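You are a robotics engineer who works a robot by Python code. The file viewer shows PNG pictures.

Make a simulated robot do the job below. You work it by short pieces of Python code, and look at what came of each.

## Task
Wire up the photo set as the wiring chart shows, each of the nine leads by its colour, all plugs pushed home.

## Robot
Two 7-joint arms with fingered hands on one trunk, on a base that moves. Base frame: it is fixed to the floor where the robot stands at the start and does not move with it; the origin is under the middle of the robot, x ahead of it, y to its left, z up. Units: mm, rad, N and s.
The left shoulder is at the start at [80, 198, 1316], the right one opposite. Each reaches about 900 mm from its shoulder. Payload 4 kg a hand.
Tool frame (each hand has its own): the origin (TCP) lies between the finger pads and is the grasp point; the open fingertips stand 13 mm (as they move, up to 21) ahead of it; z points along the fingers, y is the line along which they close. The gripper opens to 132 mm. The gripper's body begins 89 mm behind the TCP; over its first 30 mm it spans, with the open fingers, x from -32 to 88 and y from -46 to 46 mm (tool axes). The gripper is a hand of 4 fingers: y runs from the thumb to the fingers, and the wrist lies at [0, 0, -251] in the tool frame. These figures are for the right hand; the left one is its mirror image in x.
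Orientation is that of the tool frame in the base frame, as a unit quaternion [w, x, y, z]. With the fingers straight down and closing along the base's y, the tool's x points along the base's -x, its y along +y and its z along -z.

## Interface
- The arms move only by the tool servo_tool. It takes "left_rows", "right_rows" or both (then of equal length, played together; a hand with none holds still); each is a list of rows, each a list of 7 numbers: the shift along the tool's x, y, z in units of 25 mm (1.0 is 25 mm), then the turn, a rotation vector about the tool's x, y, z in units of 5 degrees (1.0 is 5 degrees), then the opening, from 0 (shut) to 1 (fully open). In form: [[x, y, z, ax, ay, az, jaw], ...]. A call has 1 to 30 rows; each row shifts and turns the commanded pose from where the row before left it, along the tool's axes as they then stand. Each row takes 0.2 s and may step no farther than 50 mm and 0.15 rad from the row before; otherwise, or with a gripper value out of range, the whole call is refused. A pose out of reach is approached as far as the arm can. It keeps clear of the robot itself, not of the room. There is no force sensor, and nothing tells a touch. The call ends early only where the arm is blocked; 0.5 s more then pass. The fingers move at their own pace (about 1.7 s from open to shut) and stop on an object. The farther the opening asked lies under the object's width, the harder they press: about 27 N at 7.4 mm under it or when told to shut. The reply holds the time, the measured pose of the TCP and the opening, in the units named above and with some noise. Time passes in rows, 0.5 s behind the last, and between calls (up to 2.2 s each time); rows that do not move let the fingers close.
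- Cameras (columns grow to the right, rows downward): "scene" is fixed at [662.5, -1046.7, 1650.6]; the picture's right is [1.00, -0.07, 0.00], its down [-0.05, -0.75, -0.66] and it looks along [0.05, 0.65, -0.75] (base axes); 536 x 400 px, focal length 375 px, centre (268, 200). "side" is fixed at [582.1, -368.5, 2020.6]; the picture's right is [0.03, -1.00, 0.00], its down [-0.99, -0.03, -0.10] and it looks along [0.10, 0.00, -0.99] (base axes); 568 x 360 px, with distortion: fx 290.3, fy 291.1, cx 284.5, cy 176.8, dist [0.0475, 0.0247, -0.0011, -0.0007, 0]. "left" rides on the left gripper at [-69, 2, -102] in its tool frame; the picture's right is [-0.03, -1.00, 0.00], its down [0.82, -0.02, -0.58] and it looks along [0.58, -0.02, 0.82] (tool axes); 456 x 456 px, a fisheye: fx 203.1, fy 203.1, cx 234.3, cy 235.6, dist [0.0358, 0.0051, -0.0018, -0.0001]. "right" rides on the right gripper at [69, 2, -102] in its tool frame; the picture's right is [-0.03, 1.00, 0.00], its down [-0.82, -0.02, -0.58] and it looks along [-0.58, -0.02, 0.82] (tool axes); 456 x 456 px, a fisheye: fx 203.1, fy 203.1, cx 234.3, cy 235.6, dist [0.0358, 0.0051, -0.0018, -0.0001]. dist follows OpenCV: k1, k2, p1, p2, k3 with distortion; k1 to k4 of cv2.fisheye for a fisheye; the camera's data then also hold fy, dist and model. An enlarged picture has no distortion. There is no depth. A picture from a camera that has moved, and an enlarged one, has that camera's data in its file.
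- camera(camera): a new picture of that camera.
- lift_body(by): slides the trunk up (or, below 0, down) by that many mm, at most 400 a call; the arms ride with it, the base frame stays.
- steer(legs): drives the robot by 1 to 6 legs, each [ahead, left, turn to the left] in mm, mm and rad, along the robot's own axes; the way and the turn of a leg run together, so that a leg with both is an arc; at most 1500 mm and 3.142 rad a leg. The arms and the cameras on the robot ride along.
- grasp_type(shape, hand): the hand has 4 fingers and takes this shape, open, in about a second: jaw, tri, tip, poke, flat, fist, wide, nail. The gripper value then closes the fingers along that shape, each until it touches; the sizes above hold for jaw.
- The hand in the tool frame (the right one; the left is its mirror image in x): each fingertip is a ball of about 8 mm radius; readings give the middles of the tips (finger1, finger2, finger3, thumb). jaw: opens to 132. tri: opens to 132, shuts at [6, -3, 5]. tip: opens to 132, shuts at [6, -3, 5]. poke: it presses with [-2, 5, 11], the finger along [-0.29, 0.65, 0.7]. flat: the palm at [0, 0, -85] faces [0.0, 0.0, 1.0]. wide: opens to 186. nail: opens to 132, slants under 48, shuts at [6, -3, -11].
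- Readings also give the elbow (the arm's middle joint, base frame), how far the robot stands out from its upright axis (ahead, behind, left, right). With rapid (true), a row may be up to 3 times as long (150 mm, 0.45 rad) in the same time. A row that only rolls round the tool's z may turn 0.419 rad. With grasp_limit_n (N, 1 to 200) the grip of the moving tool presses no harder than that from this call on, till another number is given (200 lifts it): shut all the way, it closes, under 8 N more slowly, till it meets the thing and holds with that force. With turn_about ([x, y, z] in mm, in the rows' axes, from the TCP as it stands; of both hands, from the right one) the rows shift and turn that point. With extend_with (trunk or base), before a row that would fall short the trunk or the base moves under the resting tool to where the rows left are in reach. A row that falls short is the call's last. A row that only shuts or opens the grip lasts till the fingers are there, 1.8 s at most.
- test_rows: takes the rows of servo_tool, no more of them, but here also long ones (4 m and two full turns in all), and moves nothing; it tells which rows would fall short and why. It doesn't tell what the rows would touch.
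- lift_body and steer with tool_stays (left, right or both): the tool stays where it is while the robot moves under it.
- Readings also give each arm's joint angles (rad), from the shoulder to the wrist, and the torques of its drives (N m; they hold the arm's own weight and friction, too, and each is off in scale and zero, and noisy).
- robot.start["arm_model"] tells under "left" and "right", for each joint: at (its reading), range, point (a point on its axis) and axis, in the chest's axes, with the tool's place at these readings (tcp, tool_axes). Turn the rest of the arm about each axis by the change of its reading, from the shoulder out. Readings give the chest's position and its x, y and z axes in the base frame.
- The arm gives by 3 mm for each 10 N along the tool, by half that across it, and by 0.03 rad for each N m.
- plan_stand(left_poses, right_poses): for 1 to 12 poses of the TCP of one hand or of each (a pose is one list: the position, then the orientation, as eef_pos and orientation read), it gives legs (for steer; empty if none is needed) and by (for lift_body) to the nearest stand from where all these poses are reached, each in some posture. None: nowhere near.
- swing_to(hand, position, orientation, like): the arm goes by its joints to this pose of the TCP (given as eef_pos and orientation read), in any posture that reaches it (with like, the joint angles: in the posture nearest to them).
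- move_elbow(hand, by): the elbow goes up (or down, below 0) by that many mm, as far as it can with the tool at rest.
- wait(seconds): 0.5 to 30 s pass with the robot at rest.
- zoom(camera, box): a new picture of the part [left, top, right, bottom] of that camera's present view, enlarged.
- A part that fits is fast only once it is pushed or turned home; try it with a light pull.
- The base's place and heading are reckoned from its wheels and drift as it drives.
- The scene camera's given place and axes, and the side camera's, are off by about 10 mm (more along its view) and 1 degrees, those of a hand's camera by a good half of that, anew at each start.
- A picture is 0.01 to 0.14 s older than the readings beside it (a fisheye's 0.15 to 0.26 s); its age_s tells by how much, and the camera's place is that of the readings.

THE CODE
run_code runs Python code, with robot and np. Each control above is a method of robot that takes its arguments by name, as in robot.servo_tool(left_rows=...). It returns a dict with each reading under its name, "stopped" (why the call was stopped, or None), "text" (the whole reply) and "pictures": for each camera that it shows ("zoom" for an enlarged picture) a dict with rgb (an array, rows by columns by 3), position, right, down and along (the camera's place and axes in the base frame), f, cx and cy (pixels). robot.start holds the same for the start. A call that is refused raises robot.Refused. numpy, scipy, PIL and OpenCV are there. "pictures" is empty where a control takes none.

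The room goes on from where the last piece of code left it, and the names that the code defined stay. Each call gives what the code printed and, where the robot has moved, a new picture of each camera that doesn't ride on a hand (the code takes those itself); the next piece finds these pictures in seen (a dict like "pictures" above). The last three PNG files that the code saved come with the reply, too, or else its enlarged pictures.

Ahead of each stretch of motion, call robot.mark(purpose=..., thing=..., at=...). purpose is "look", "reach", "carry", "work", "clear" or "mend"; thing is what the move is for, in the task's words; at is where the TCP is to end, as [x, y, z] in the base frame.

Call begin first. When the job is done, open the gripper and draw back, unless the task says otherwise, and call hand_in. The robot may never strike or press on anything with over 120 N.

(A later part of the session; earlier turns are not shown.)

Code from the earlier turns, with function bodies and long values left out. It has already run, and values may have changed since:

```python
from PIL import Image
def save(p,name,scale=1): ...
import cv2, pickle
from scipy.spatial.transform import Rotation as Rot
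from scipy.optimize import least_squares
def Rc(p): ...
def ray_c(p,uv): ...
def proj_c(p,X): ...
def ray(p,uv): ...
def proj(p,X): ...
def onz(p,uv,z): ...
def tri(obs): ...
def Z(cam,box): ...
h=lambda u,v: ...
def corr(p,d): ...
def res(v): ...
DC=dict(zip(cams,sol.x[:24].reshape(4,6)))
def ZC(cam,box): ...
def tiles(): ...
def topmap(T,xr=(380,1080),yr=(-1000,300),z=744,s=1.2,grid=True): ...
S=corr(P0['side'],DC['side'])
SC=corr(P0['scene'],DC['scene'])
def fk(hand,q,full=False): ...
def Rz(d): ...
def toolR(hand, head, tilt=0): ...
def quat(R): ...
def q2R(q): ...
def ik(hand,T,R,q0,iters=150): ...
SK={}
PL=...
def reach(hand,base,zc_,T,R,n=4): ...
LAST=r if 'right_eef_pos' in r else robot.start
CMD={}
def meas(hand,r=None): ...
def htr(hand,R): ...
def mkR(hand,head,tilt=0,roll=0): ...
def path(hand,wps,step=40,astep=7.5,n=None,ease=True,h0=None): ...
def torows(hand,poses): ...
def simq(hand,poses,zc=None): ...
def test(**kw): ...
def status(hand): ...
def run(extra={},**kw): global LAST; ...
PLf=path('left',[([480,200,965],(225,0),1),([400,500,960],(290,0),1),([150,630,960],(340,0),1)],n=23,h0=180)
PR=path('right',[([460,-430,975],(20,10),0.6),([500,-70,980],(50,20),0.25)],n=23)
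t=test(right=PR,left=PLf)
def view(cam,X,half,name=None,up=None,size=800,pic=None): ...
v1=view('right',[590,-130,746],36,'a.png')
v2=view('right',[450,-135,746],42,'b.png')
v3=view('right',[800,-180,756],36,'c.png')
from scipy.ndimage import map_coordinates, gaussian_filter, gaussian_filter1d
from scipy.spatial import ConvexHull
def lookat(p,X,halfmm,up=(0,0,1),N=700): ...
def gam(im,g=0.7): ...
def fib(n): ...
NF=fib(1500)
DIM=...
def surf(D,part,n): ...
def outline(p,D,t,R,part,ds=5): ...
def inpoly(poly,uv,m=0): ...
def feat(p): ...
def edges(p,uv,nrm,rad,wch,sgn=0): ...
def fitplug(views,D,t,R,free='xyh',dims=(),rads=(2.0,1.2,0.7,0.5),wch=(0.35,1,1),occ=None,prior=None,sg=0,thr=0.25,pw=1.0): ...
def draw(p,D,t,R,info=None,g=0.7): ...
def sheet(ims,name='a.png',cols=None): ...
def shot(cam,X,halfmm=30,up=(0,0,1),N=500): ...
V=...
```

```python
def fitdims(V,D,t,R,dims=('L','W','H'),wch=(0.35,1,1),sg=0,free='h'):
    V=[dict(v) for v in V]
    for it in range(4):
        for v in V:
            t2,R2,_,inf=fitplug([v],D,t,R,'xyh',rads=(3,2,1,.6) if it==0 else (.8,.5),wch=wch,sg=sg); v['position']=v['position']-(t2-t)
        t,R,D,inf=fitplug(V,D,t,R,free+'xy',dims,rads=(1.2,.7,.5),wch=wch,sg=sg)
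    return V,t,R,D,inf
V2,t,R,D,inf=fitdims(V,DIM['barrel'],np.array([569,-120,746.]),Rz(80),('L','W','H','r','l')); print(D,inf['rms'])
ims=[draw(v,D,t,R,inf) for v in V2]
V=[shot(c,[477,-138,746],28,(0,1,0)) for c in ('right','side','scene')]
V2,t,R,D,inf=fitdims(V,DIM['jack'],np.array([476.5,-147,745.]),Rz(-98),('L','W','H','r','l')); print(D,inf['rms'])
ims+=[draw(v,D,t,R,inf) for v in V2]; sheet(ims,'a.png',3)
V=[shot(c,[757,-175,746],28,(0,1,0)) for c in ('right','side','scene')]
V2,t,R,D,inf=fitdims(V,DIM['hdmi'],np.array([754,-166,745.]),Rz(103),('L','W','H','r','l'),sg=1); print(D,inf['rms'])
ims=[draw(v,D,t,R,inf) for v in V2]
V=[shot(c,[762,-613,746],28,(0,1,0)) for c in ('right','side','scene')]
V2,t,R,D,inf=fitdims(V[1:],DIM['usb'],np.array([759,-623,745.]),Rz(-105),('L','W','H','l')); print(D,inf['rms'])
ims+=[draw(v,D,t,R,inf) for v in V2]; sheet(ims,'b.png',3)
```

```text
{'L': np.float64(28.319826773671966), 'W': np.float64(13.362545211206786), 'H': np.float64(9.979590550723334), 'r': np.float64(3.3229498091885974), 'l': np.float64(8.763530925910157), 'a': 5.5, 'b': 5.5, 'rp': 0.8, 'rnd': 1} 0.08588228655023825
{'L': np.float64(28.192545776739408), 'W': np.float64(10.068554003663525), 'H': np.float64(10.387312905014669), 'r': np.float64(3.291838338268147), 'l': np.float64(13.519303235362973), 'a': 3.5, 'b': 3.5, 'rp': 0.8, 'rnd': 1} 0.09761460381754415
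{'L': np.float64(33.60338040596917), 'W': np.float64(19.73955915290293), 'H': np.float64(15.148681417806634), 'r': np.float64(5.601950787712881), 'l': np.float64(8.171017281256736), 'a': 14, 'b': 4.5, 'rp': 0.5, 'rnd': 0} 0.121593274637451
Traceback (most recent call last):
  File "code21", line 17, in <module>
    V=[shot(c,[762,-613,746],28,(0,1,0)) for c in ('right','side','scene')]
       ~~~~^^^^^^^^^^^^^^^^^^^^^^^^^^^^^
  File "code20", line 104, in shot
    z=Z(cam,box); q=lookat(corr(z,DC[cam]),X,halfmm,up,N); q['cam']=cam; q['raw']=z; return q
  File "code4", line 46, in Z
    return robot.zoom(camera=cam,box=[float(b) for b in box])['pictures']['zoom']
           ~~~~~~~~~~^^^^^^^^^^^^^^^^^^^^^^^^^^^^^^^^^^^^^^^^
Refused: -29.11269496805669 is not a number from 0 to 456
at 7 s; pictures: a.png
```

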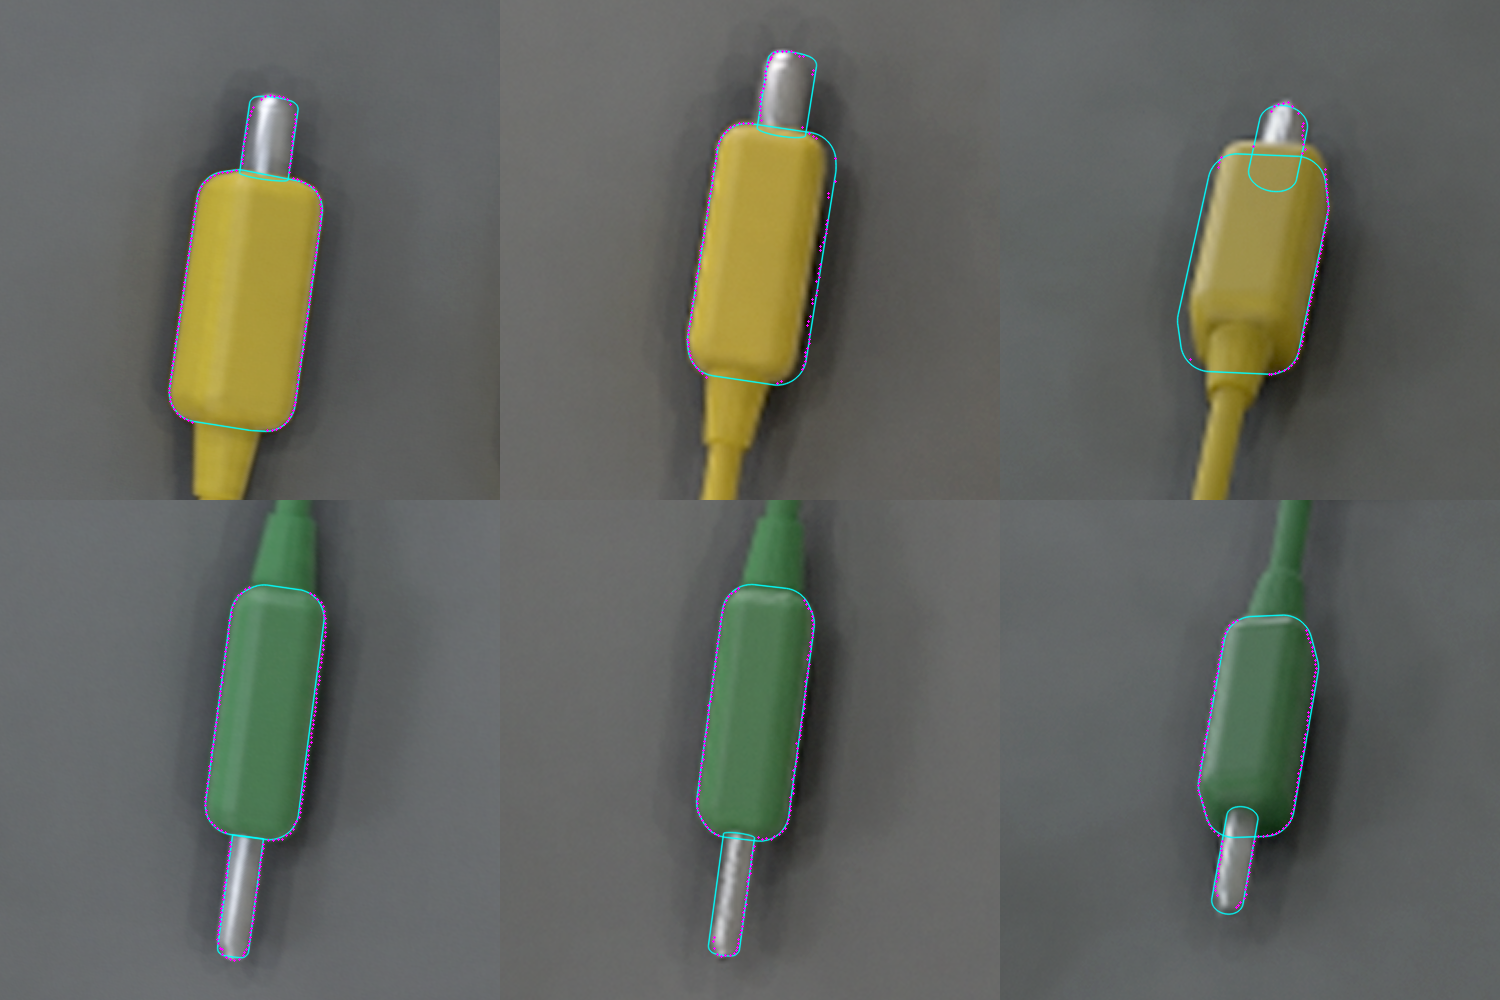

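```python
DIM['barrel'].update(L=28,W=12,H=12,r=2.8,l=9.5,rp=1.5); DIM['jack'].update(L=28,W=10,H=10,r=2.6,l=14,rp=1.1); DIM['usb'].update(L=28,W=13,H=10); DIM['hdmi'].update(L=28,W=20,H=11)
V=[shot('right',[570,-128,746],28,(0,1,0)),shot('side',[567,-133,746],28,(0,1,0)),shot('scene',[567,-133,746],28,(0,1,0))]
V2,t,R,D,inf=fitdims(V,DIM['barrel'],np.array([568,-120,746.]),Rz(80),('L','W','H','r','l')); print({k:round(float(x),2) for k,x in D.items()},inf['rms'])
ims=[draw(v,D,t,R,inf) for v in V2]
V=[shot(c,[757,-175,746],28,(0,1,0)) for c in ('right','side','scene')]
V2,t,R,D,inf=fitdims(V,DIM['hdmi'],np.array([754,-166,745.]),Rz(103),('L','W','H','l'),sg=1); print({k:round(float(x),2) for k,x in D.items()},inf['rms'])
ims+=[draw(v,D,t,R,inf) for v in V2]; sheet(ims,'a.png',3)
V=[shot(c,[762,-613,746],28,(0,1,0)) for c in ('side','scene')]
V2,t,R,D,inf=fitdims(V,DIM['usb'],np.array([759,-623,745.]),Rz(-105),('L','W','H','l')); print({k:round(float(x),2) for k,x in D.items()},inf['rms'])
ims=[draw(v,D,t,R,inf) for v in V2]
ims+=[gam(shot(c,SK[s],14,(0,0,1))['rgb'],0.5) for c,s in (('scene','cam_vid'),('scene','mon_vid'),('right','drive'),('right','A'))]
sheet(ims,'b.png',3)
```

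```text
{'L': 28.21, 'W': 12.15, 'H': 12.12, 'r': 3.39, 'l': 8.82, 'a': 5.5, 'b': 5.5, 'rp': 1.5, 'rnd': 1.0} 0.08693120236857659
{'L': 28.31, 'W': 19.7, 'H': 11.74, 'r': 2.5, 'l': 9.56, 'a': 14.0, 'b': 4.5, 'rp': 0.5, 'rnd': 0.0} 0.11179280543417644
{'L': 27.23, 'W': 13.03, 'H': 7.8, 'r': 2.5, 'l': 6.7, 'a': 8.3, 'b': 2.6, 'rp': 0.5, 'rnd': 0.0} 0.0756987855636092
at 7 s; pictures: a.png, b.png
```

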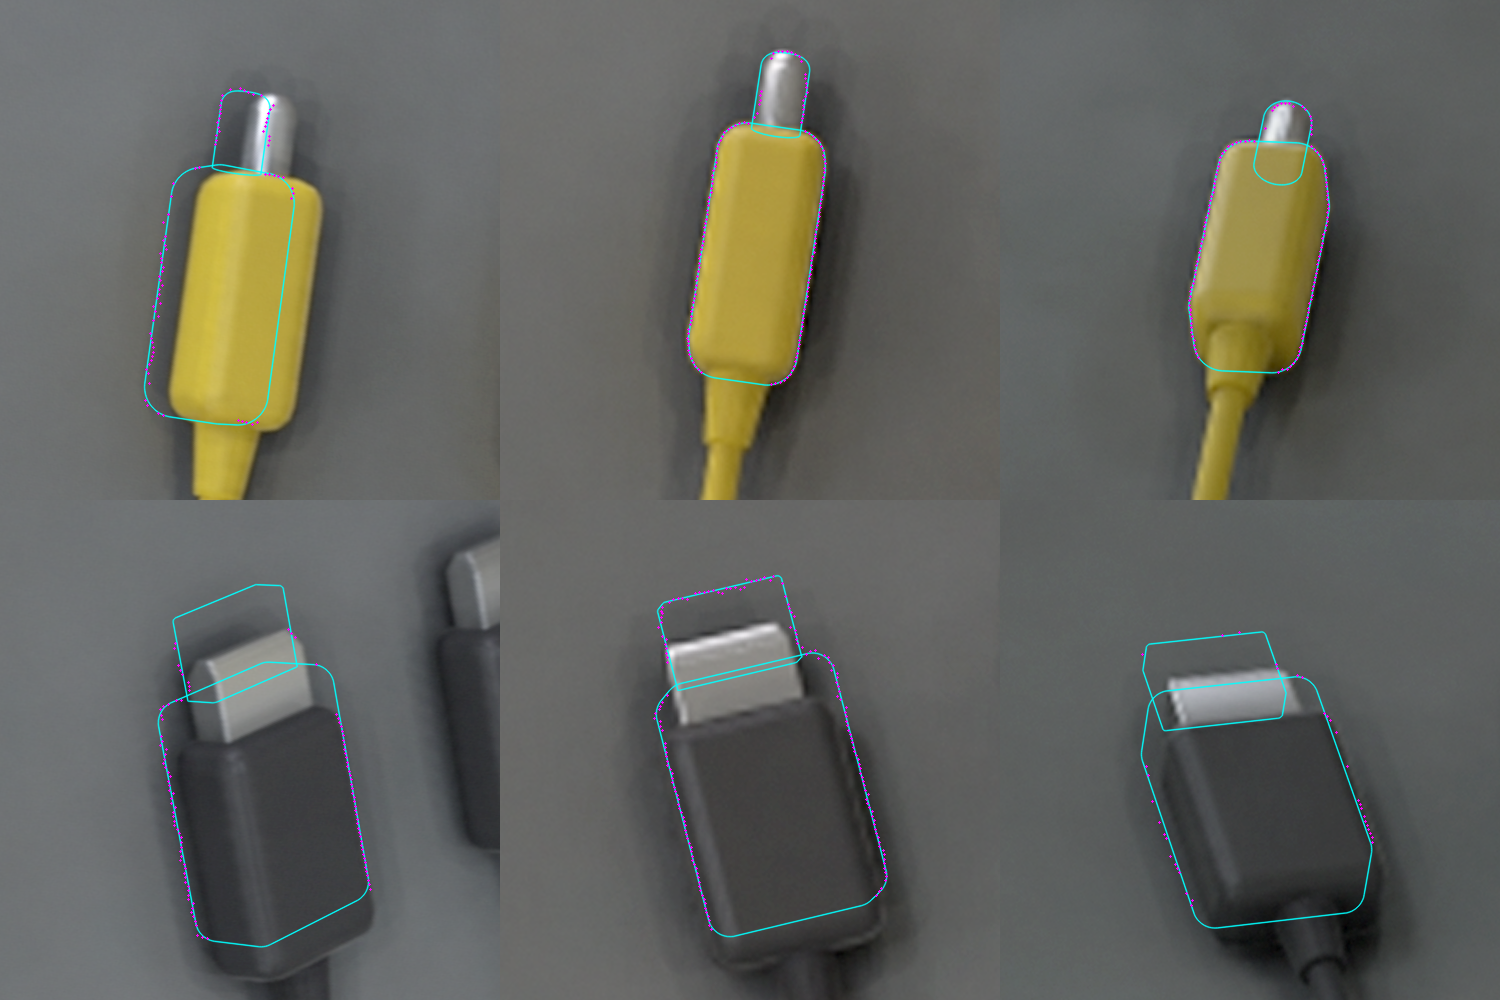

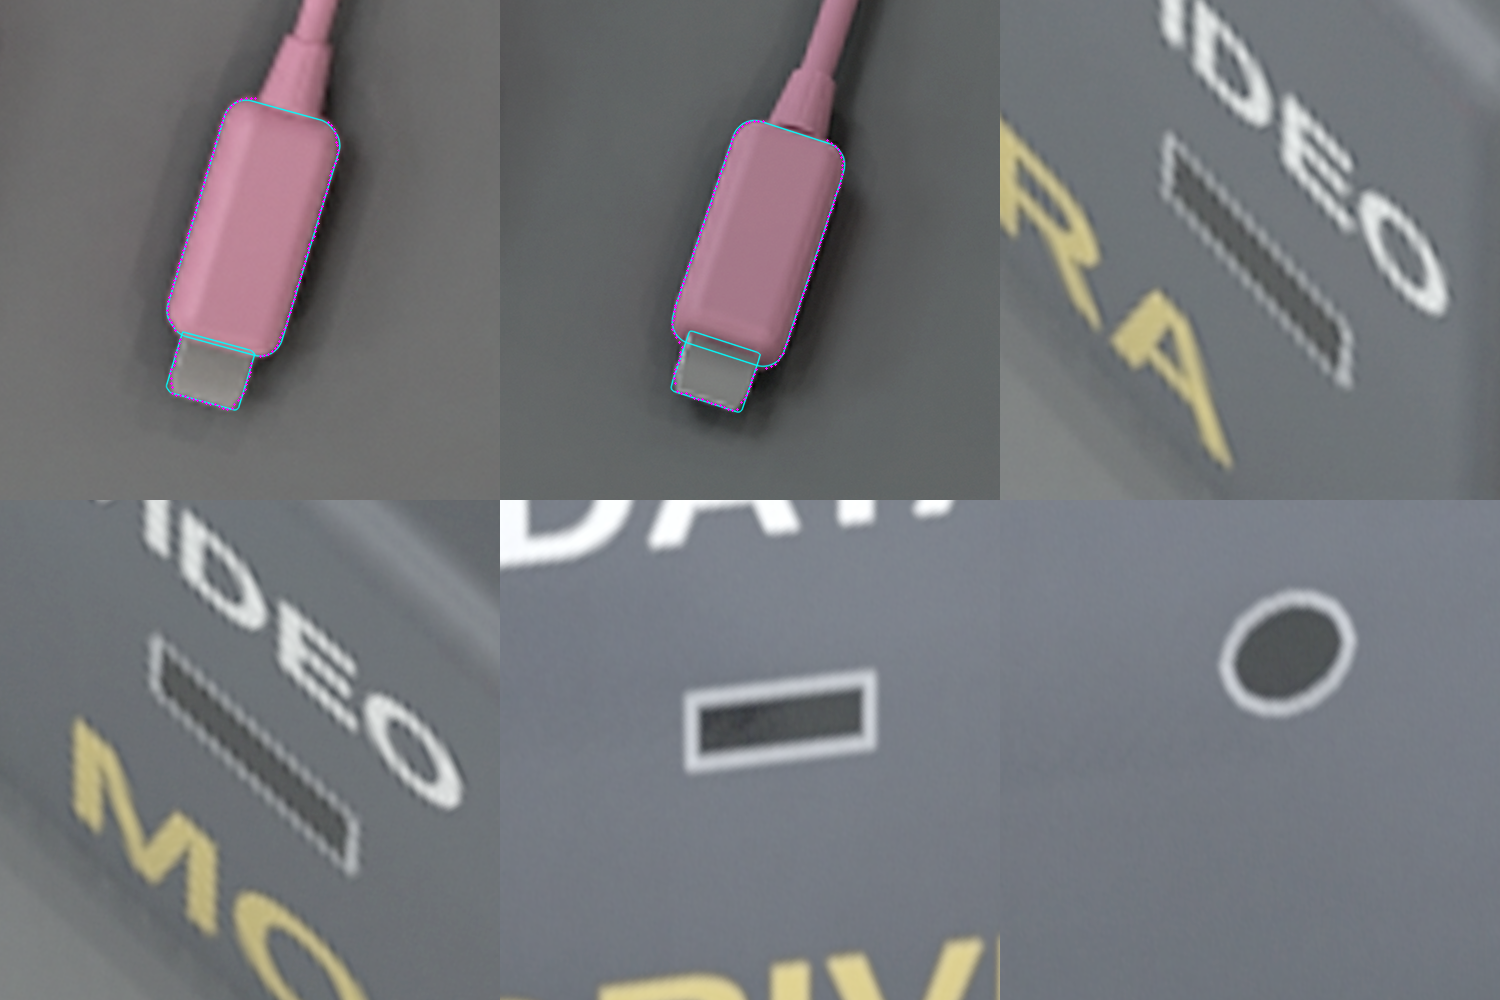

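```python
CAL=[]   # (picture with nominal pose, tag)
keepv=[v1,v2,v3]
robot.mark(purpose='reach',thing='black lead plug',at=[855,-385,980])
LAST=robot.grasp_type(shape='jaw',hand='right')
LAST=robot.steer(legs=[[355,-315,0]]); print(LAST['text'])
for hd in ('left','right'): CMD[hd]=[*meas(hd),1.0]
p=robot.camera(camera='right')['pictures']['right']; save(p,'a.png',2)
p=robot.camera(camera='left')['pictures']['left']; save(p,'b.png',2)
```

```text
t: 11.1
left_eef_pos: [497.3, 324.1, 959.3]
left_orientation: [0.003, 0.986, -0.166, 0.002]
left_finger_gap: 131.7
left_shape: jaw
left_fingertips: [[-18.3, 74.3, 4.9], [17.6, 73.8, 5.1], [18.3, -74.0, 4.9], [-17.0, -73.9, 5.5]]
left_joint angles: [1.415, -0.08, 1.15, 0.991, 1.834, 2.878, -1.501]
left_joint torques: [0.41, 13.25, 13.43, 5.18, 0.18, -0.26, 0.05]
left_elbow: [453.1, 40.7, 1098.7]
right_eef_pos: [855.8, -371.2, 983.1]
right_orientation: [0.158, -0.42, 0.891, 0.075]
right_finger_gap: 132.1
right_shape: jaw
right_fingertips: [[17.7, 74.0, 4.6], [-17.6, 74.3, 5.5], [-18.2, -74.3, 5.5], [18.6, -73.7, 5.2]]
right_joint angles: [-0.168, -0.065, 0.728, 1.656, 2.187, 2.763, -0.192]
right_joint torques: [-0.6, 9.89, 10.0, 3.72, -0.02, 0.4, 0.05]
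right_elbow: [554.5, -482.8, 1035.1]
trunk travel left (down, up): [-725.0, 115.0]
robot x, y, heading: [352.8, -307.6, 0.014]
stands out: [584.0, 275.0, 717.0, 275.0]
chest position: [356.6, -306.7, 1314.6]
chest axes: [[0.9999, 0.0126, -0.0015], [-0.0126, 0.9999, -0.0009], [0.0015, 0.001, 1.0]]
at 11 s; pictures: scene, side, a.png, b.png
```

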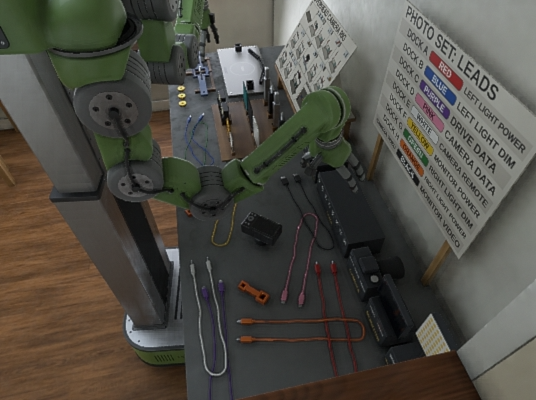

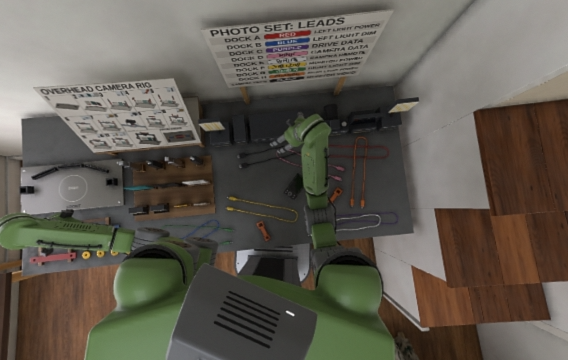

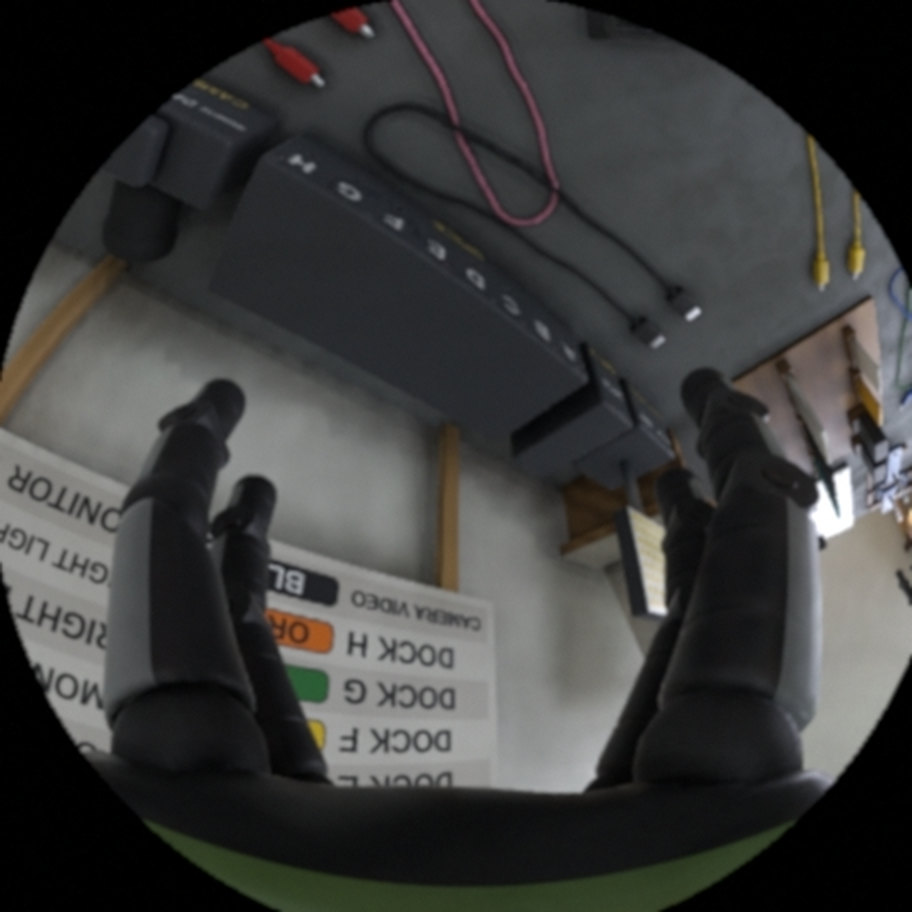

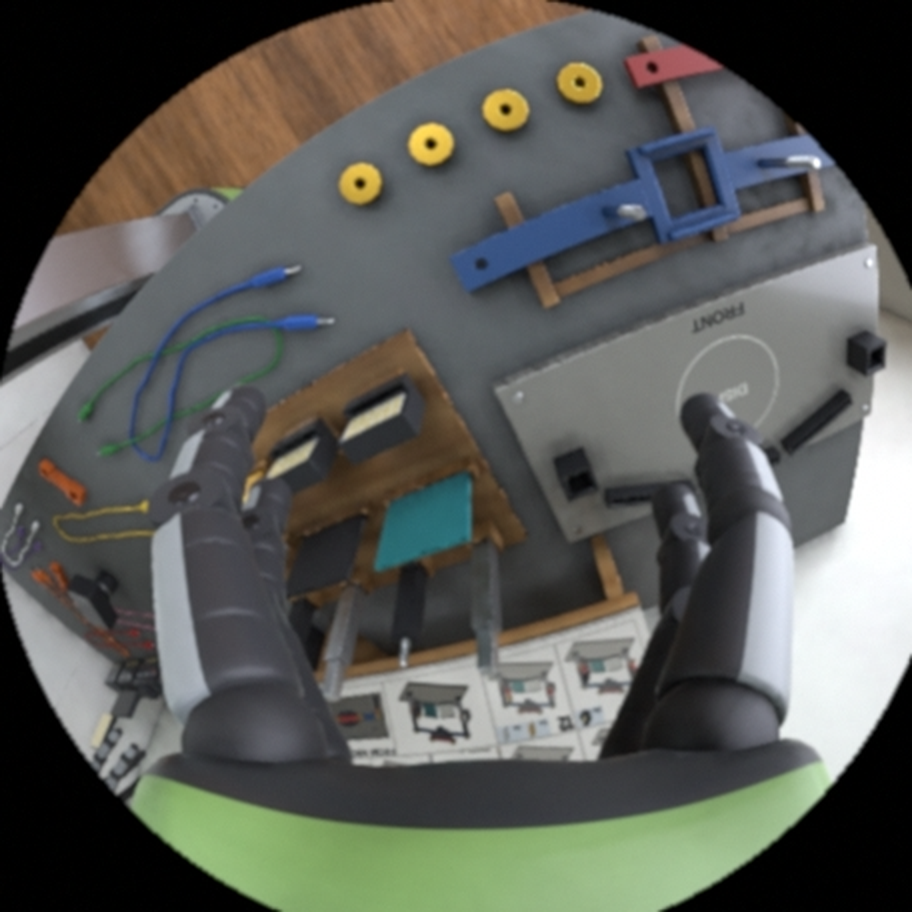

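```python
DIM['barrel'].update(r=3.0,l=9.2); DIM['jack'].update(r=2.8,l=13.8); DIM['usb'].update(L=27.6,W=13,H=8,r=2.3,l=6.7); DIM['hdmi'].update(L=28,W=19,H=10,r=2.5,l=9)
KIND={'k':'hdmi','pk':'usb','r':'barrel','o':'barrel','y':'barrel','w':'jack','p':'usb','g':'jack','b':'jack'}
HUE={'pk':332,'r':0,'o':24,'y':50,'p':272,'g':132,'b':222}
ZT=740.0
def cmask(rgb,c):
    hsv=cv2.cvtColor(cv2.GaussianBlur(rgb,(0,0),1.5).astype(np.float32)/255,cv2.COLOR_RGB2HSV); H,Sa,Va=hsv.transpose(2,0,1); m=np.median(Va)
    if c=='w': return (Va>m*1.45)&(Sa<0.25)
    if c=='k': return (Va<m*0.66)
    dh=np.abs((H-HUE[c]+180)%360-180)
    return (dh<{'r':13,'o':12,'y':14,'pk':20}.get(c,26))&(Sa>{'pk':0.2}.get(c,0.33))
def coarse(v,c,t,head):
    D=DIM[KIND[c]]; sc=v['f']/np.linalg.norm(t-v['position']); m=cmask(v['rgb'],c).astype(np.uint8)
    k=int(7.3*sc)|1; m=cv2.morphologyEx(m,cv2.MORPH_OPEN,cv2.getStructuringElement(cv2.MORPH_ELLIPSE,(k,k)))
    n,lab,st,ce=cv2.connectedComponentsWithStats(m); u0=proj(v,t+Rz(head)@[-14,0,0])[0]
    cand=[i for i in range(1,n) if st[i,4]>100*sc*sc]
    if not cand: return t,head
    i=min(cand,key=lambda i:np.linalg.norm(ce[i]-u0)); yy,xx=np.nonzero(lab==i); W=onz(v,np.c_[xx,yy][::7],t[2]); cen=W.mean(0)
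    e=np.linalg.svd(W[:,:2]-cen[:2],full_matrices=False)[2][0]; hd=np.degrees(np.arctan2(e[1],e[0])); hd=head+(hd-head+90)%180-90
    return cen+Rz(hd)@[14,0,0],hd
def findplug(cam,c,cen,head,half=34,z=None,usehead=True):
    D=DIM[KIND[c]]; z=ZT+D['H']/2 if z is None else z; cen=np.r_[cen[:2],z]
    v=shot(cam,cen,half,Rz(head)[:,0],N=520)
    t,hd=coarse(v,c,cen+Rz(head)@[14,0,0],head)
    if not usehead: hd=head
    t,R,_,inf=fitplug([v],D,t,Rz(hd),'xyh',rads=(1.5,1.0,.6,.5),wch=(1,.5,.5) if c in 'kw' else (.35,1,1),sg={'k':1,'w':-1}.get(c,0))
    return dict(v=v,t=t,R=R,inf=inf,D=D,cen=t+R@[-14,0,0],head=head+(np.degrees(np.arctan2(R[1,0],R[0,0]))-head+180)%360-180)
col=lambda n:n.rstrip('12')
def show(F,name='a.png',cols=None): sheet([draw(f['v'],f['D'],f['t'],f['R'],f['inf']) for f in F],name,cols)
FS={}; FR={}
for n in ['r1','r2','y1','y2','k1','k2']:
    FR[n]=findplug('right',col(n),PL[n][0],PL[n][1],usehead=False); print(n,FR[n]['cen'],FR[n]['head'],FR[n]['inf']['rms'])
show(FR.values(),'a.png',3)
for n in PL:
    try:
        FS[n]=findplug('side',col(n),PL[n][0],PL[n][1],usehead=False); print(n,FS[n]['cen'],round(FS[n]['head'],1),round(FS[n]['inf']['rms'],2),FS[n]['inf']['n'])
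    except Exception as e: print(n,e)
sheet([cv2.resize(draw(f['v'],f['D'],f['t'],f['R']),(260,260),interpolation=cv2.INTER_AREA) for f in FS.values()],'b.png',6)
```

```text
r1 [ 868.33 -520.06  746.  ] 88.99947263530282 0.1336862508945574
r2 [ 822.97 -518.63  746.  ] 89.24811413415642 0.13712628833167567
y1 [ 614.32 -133.34  746.  ] 81.18605487891557 0.09153512115244773
y2 [ 569.48 -126.69  746.  ] 81.31053417883282 0.14338205422647457
k1 [ 810.24 -168.99  745.  ] 104.08998616931893 0.12958819363947613
k2 [ 767.27 -183.53  745.  ] 104.62115548553669 0.11584213696950289
k1 [ 807.7  -176.74  745.  ] 105.5 0.14 154
k2 [ 764.47 -189.58  745.  ] 105.1 0.11 131
pk1 [ 762.7  -610.64  744.  ] -106.5 0.08 165
pk2 [ 719.59 -597.61  744.  ] -106.7 0.08 163
r1 [ 861.94 -525.89  746.  ] 89.3 0.01 9
r2 [ 819.61 -524.05  746.  ] 87.1 0.09 25
o1 [ 618.17 -661.72  746.  ] 176.9 0.09 140
o2 [ 615.77 -706.78  746.  ] 176.7 0.1 156
y1 [ 612.3  -140.35  746.  ] 81.4 0.09 155
y2 [ 567.78 -133.54  746.  ] 81.4 0.08 156
w1 [ 504.15 -486.63  745.  ] 99.2 0.09 23
w2 [ 472.41 -501.94  745.  ] 99.2 0.11 72
p1 [ 551.9 -561.5  744. ] 96.6 0.04 11
p2 [ 511.02 -576.38  744.  ] 99.0 0.11 28
g1 [ 477.63 -133.38  745.  ] -97.5 0.08 155
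g2 [ 423.24 -127.42  745.  ] -79.3 0.11 164
b1 [459.4 187.4 745. ] 68.4 0.13 52
b2 [413.56 180.01 745.  ] 83.6 0.13 75
at 11 s; pictures: a.png, b.png
```

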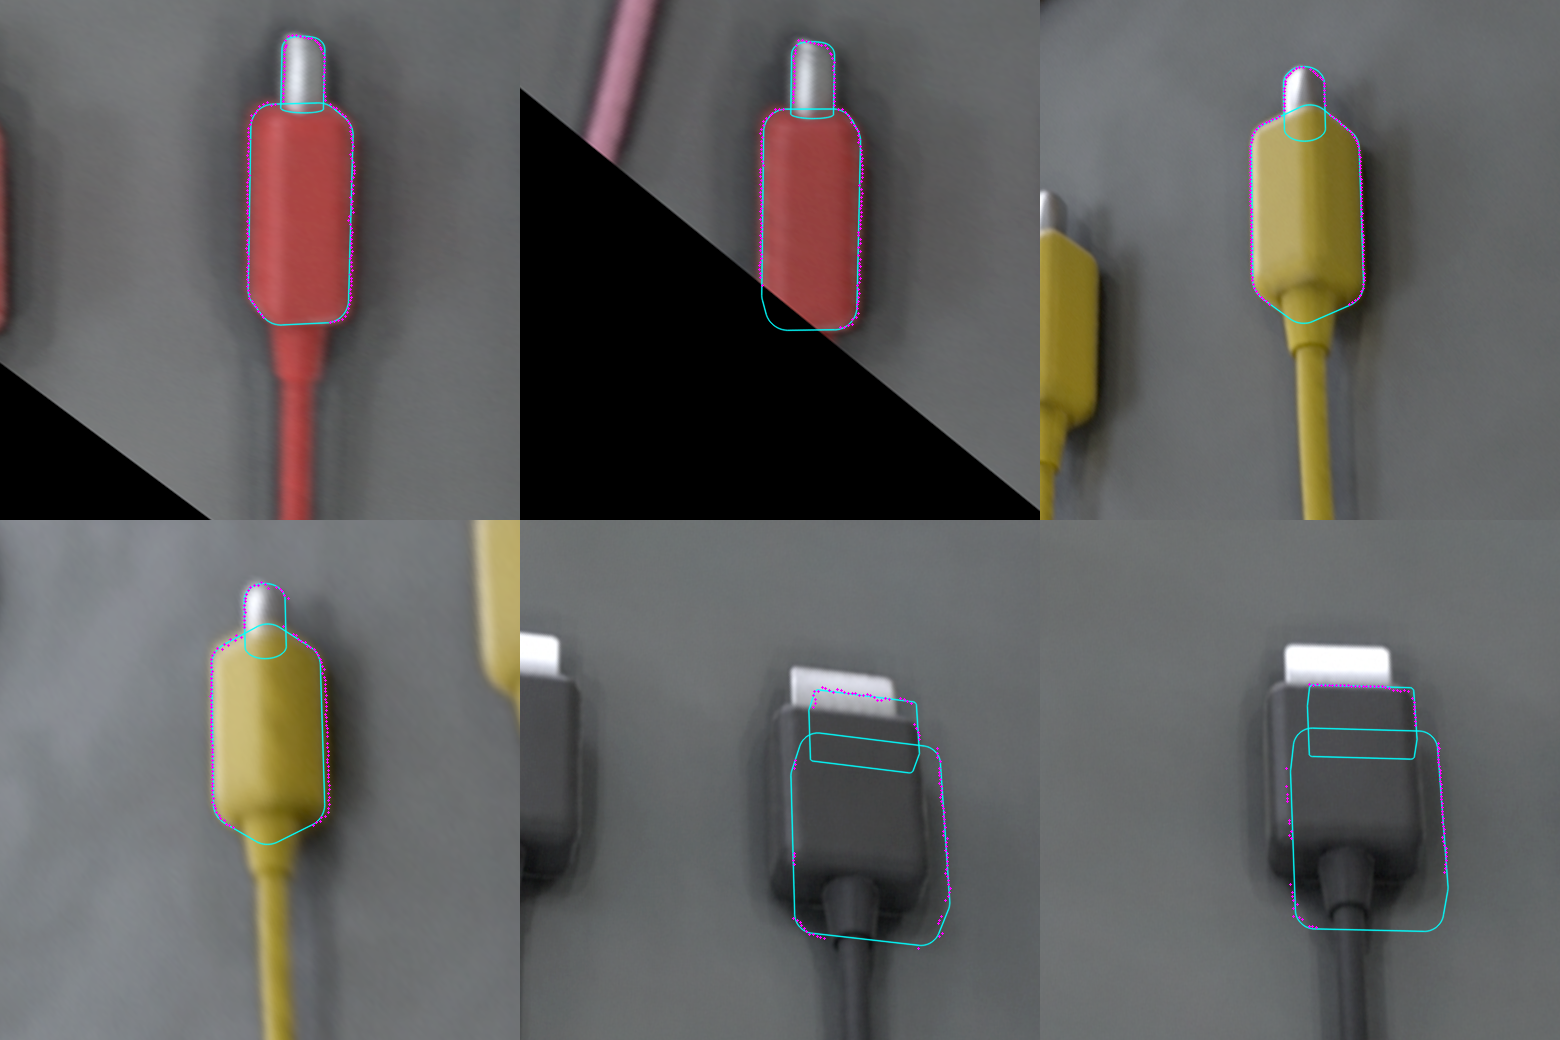

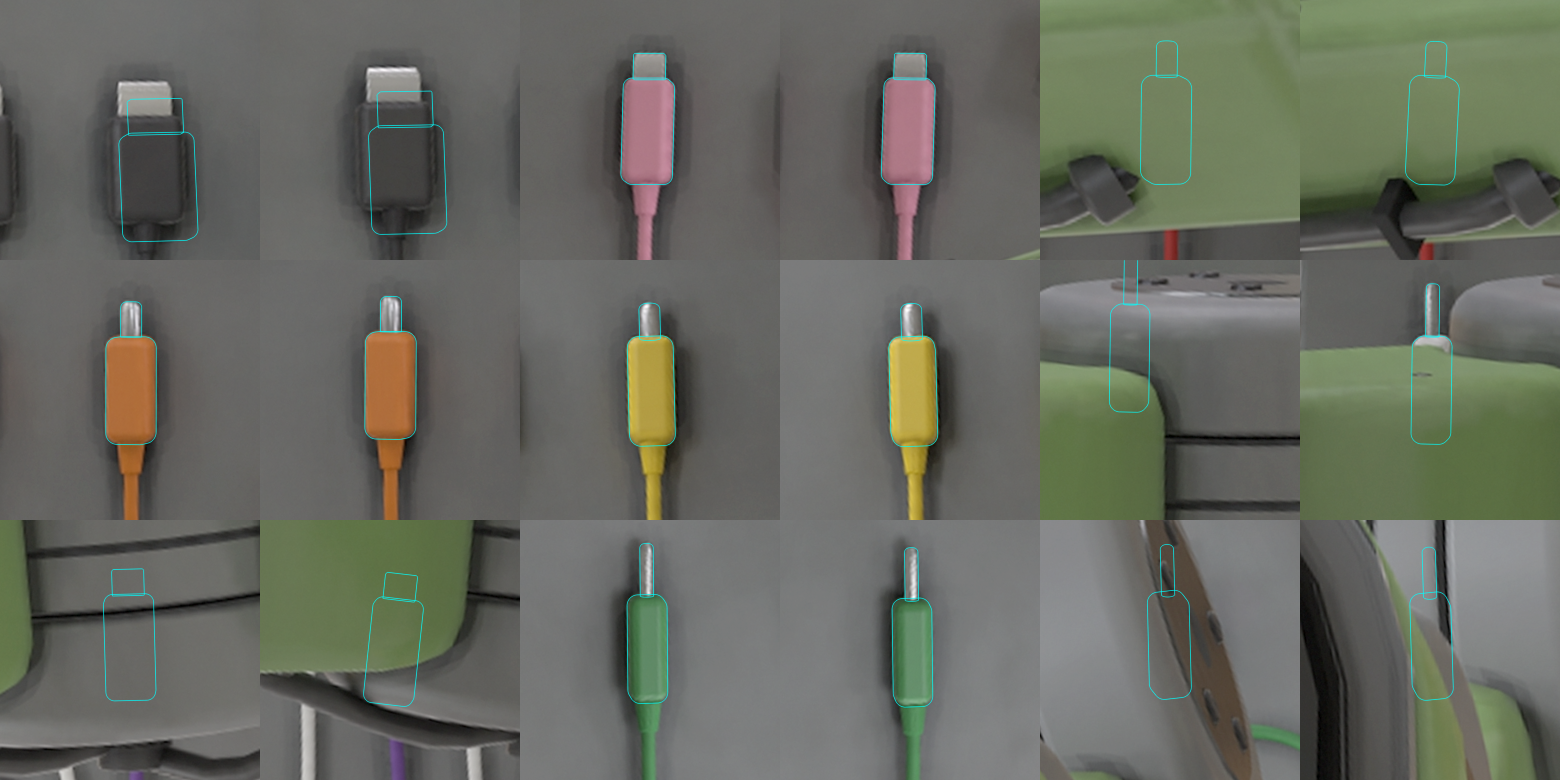

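```python
def nominal(cam):
    return robot.camera(camera=cam)['pictures'][cam]
MOUNT={}
def campose(cam,n=1):
    p=nominal(cam); return p['position'],Rc(p)
# mount as given
m_R=np.array([[-0.03,1,0],[-0.82,-0.02,-0.58],[-0.58,-0.02,0.82]]).T
pp,RR=meas('right'); cp,cR=campose('right'); print(RR.T@(cp-pp),(RR.T@cR).T, [nominal('right')['position'] for i in range(3)])
FT=[]
for tip in ([18,74,5],[-18,74,5],[-18,-74,5],[18,-74,5]):
    v=shot('right',pp+RR@np.array(tip),16,-RR[:,0],N=400); FT.append((v,np.array(tip,float),pp,RR))
OBS=[(n,FR[n]['v']['raw'],proj(FR[n]['v']['raw']|{k:FR[n]['v'][k] for k in ()} if False else corr(FR[n]['v']['raw'],DC['right']),FR[n]['cen'])[0],'v0') for n in ['r1','r2','y1','y2']]
PIN=np.array([-18.,0,5])
def tcp_for(pinch,htr_,hand='right'):
    R=mkR(hand,*htr_); return np.array(pinch,float)-R@(PIN*([1,1,1] if hand=='right' else [-1,1,1]))
def go(hand,wps,purpose,thing,extra={},dry=False,**kw):
    P=path(hand,wps,**kw); t=test(**{hand:P})
    if 'short' in t['text'] or dry:
        print(t['text']); print(simq(hand,P)[::max(1,len(P)//5)]); return False
    robot.mark(purpose=purpose,thing=thing,at=[float(x) for x in P[-1][0]])
    ok=run(extra,**{hand:P}); status(hand); return ok
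T=tcp_for([765.5,-181,800],(104.5,0,0))
go('right',[(T+[5,-25,70],(97,2),0.3),(T,(104.5,0),0.25)],'reach','black lead plug')
print(LAST['right_fingertips'])
save(nominal('right'),'a.png',2)
sheet([gam(shot(c,CMD['right'][0]+[0,0,90],130,(0,0,1),N=750)['rgb']) for c in ('scene','side')],'b.png')
sheet([gam(f[0]['rgb']) for f in FT],'c.png')
```

```text
[  66.82    3.77 -101.5 ] [[-0.03  1.    0.  ]
 [-0.82 -0.02 -0.58]
 [-0.58 -0.02  0.82]] [array([ 790.8, -444.2, 1055.4]), array([ 790.8, -444.2, 1055.4]), array([ 790.8, -444.2, 1055.4])]
right t 13.8 pos [ 767.6 -197.3  804.2] htr [104.54  -0.16   0.02] cmd-meas [ 2.41 -1.13  0.8 ] gap 32.5 q [-0.733, 0.136, 0.422, 1.23, 2.339, 2.239, -0.309] chest [354.5, -303.7, 1315.0]
[[17.5, 21.6, 5.2], [-17.6, 22.1, 5.1], [-18.5, -21.7, 4.0], [17.8, -23.5, 4.9]]
at 14 s; pictures: scene, side, a.png, b.png, c.png
```

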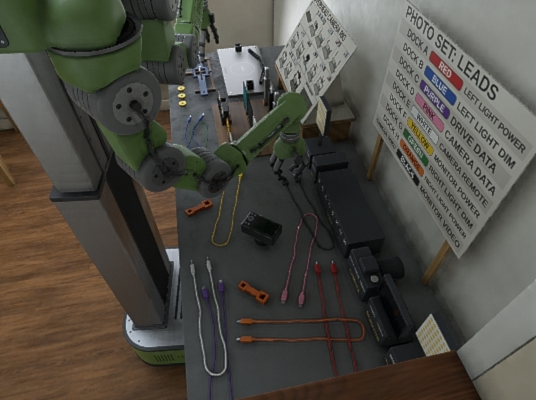

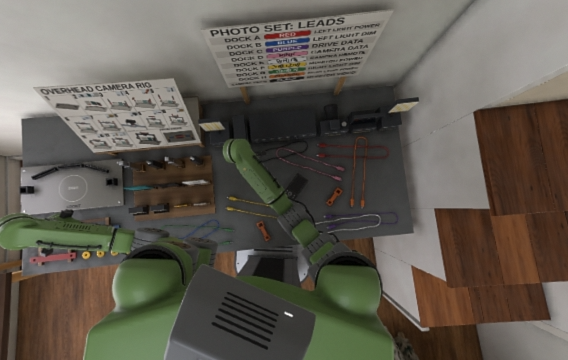

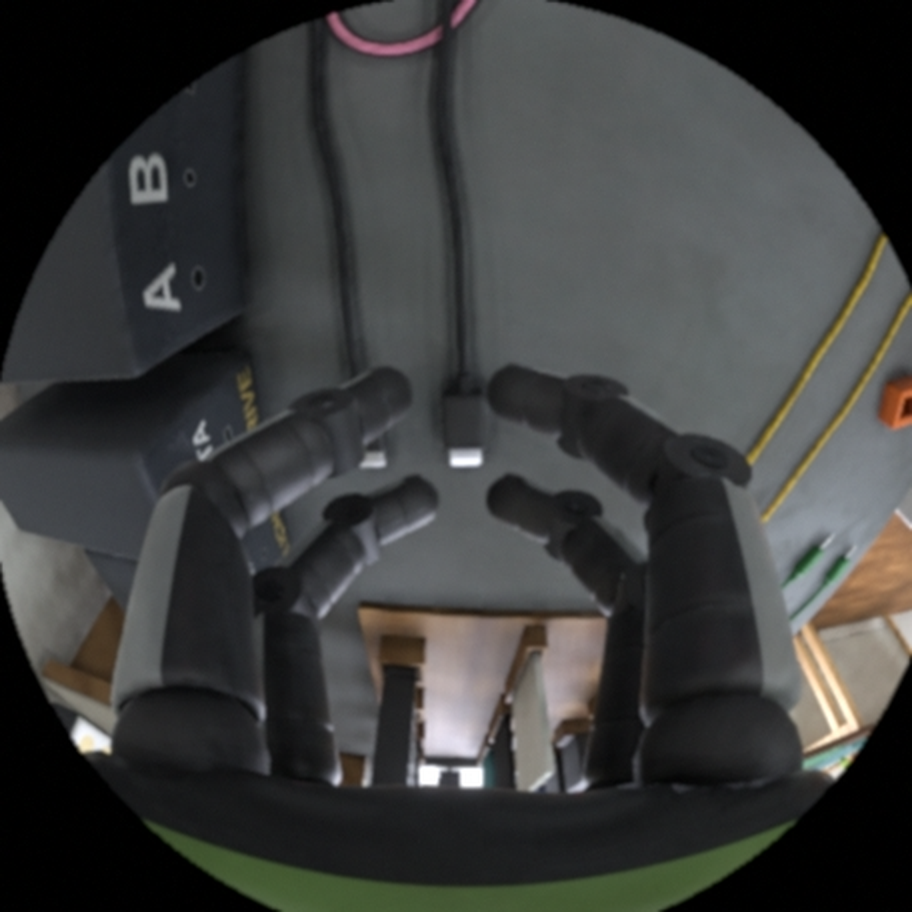

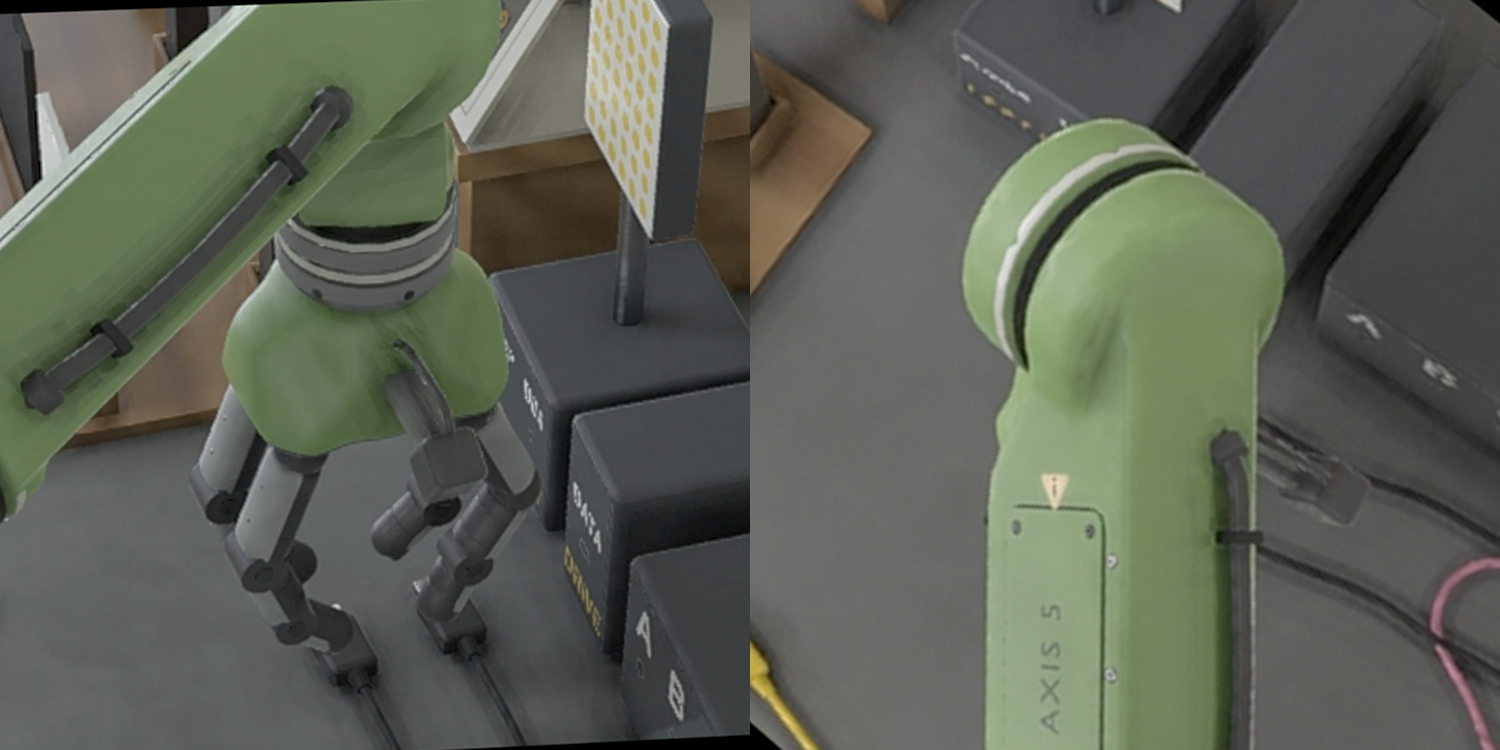

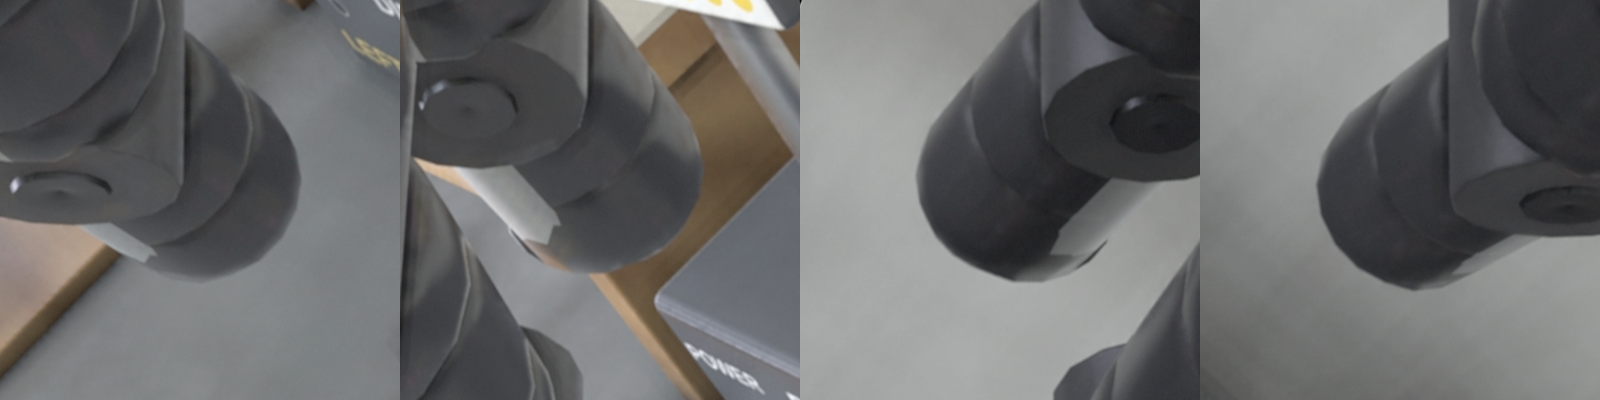

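```python
def Rm(M): U,S_,Vt=np.linalg.svd(M); return U@Vt
pp,RR=meas('right'); cp,cR=campose('right'); print(RR.T@(cp-pp),np.round(RR.T@cR,4).T.tolist())
def fitball(v,X,dirw,r=8.0,arc=75):
    d=np.linalg.norm(X-v['position']); sc=v['f']/d; c=proj(v,X)[0]; e=proj(v,X+dirw)[0]-c; a0=np.arctan2(e[1],e[0]); rr=r*sc
    for rad in (2.5,1.2,.7):
        a=a0+np.radians(np.linspace(-arc,arc,60)); n=np.c_[np.cos(a),np.sin(a)]
        off,g=edges(v,c+rr*n,n,rad*sc,np.array([1,0,0]),1); E=(c+(rr+off)[:,None]*n)[g>0.1]
        s=least_squares(lambda x:np.r_[np.linalg.norm(E-x[:2],axis=1)-x[2],(x[2]-r*sc)*3],np.r_[c,rr],loss='cauchy',f_scale=0.2*sc); c,rr=s.x[:2],s.x[2]
    im=gam(v['rgb']); cv2.circle(im,tuple((c*16).astype(int)),int(rr*16),(0,255,255),1,cv2.LINE_AA,4)
    for q in E: cv2.circle(im,(int(q[0]),int(q[1])),1,(255,0,255),-1)
    return c,rr/sc,im
TIPOBS=[]; ims=[]
def addtip(v,tip,pp,RR,dirt,sig):
    c,rr,im=fitball(v,pp+RR@tip,RR@dirt); dw=ray(v,c)[0]; dc=Rc(corr(v['raw'],DC[v['cam']])).T@dw
    TIPOBS.append((v['cam'],dc,tip,sig)); ims.append(im); print(tip,round(rr,2))
for v,tip,p_,R_ in FT: addtip(v,tip,p_,R_,np.array([0,-0.2*np.sign(tip[1]),1]),0.25)
FT2=[]
for tip in ([18,22.2,4.8],[-18,22.2,4.8],[-18,-22.2,4.8],[18,-22.2,4.8]):
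    tip=np.array(tip); v=shot('right',pp+RR@tip,16,-RR[:,0],N=400); FT2.append((v,tip,pp,RR)); addtip(v,tip,pp,RR,np.array([0,-0.7*np.sign(tip[1]),0.7]),0.3)
sheet(ims,'a.png',4)
vk=shot('right',[765,-176,745],30,Rz(104.5)[:,0],N=800); save(dict(rgb=gam(vk['rgb'])),'b.png')
p=corr(nominal('right'),DC['right'])
for nm,uv,x in (('tip',(515,390),18),('dip',(597,383),27),('pip',(710,458),28)):
    d=RR.T@ray(p,h(*uv))[0]; o=RR.T@(p['position']-pp); print(nm,o+d*(x-o[0])/d[0])
```

```text
[  67.79    2.67 -103.51] [[-0.0257, 0.9997, -0.0006], [-0.8159, -0.0213, -0.5779], [-0.5777, -0.0143, 0.8161]]
[18. 74.  5.] 8.01
[-18.  74.   5.] 8.0
[-18. -74.   5.] 8.06
[ 18. -74.   5.] 8.03
[18.  22.2  4.8] 8.01
[-18.   22.2   4.8] 8.0
[-18.  -22.2   4.8] 7.99
[ 18.  -22.2   4.8] 7.73
tip [18.   13.58  1.1 ]
dip [ 27.    31.09 -14.87]
pip [ 28.    42.9  -48.07]
at 14 s; pictures: a.png, b.png
```

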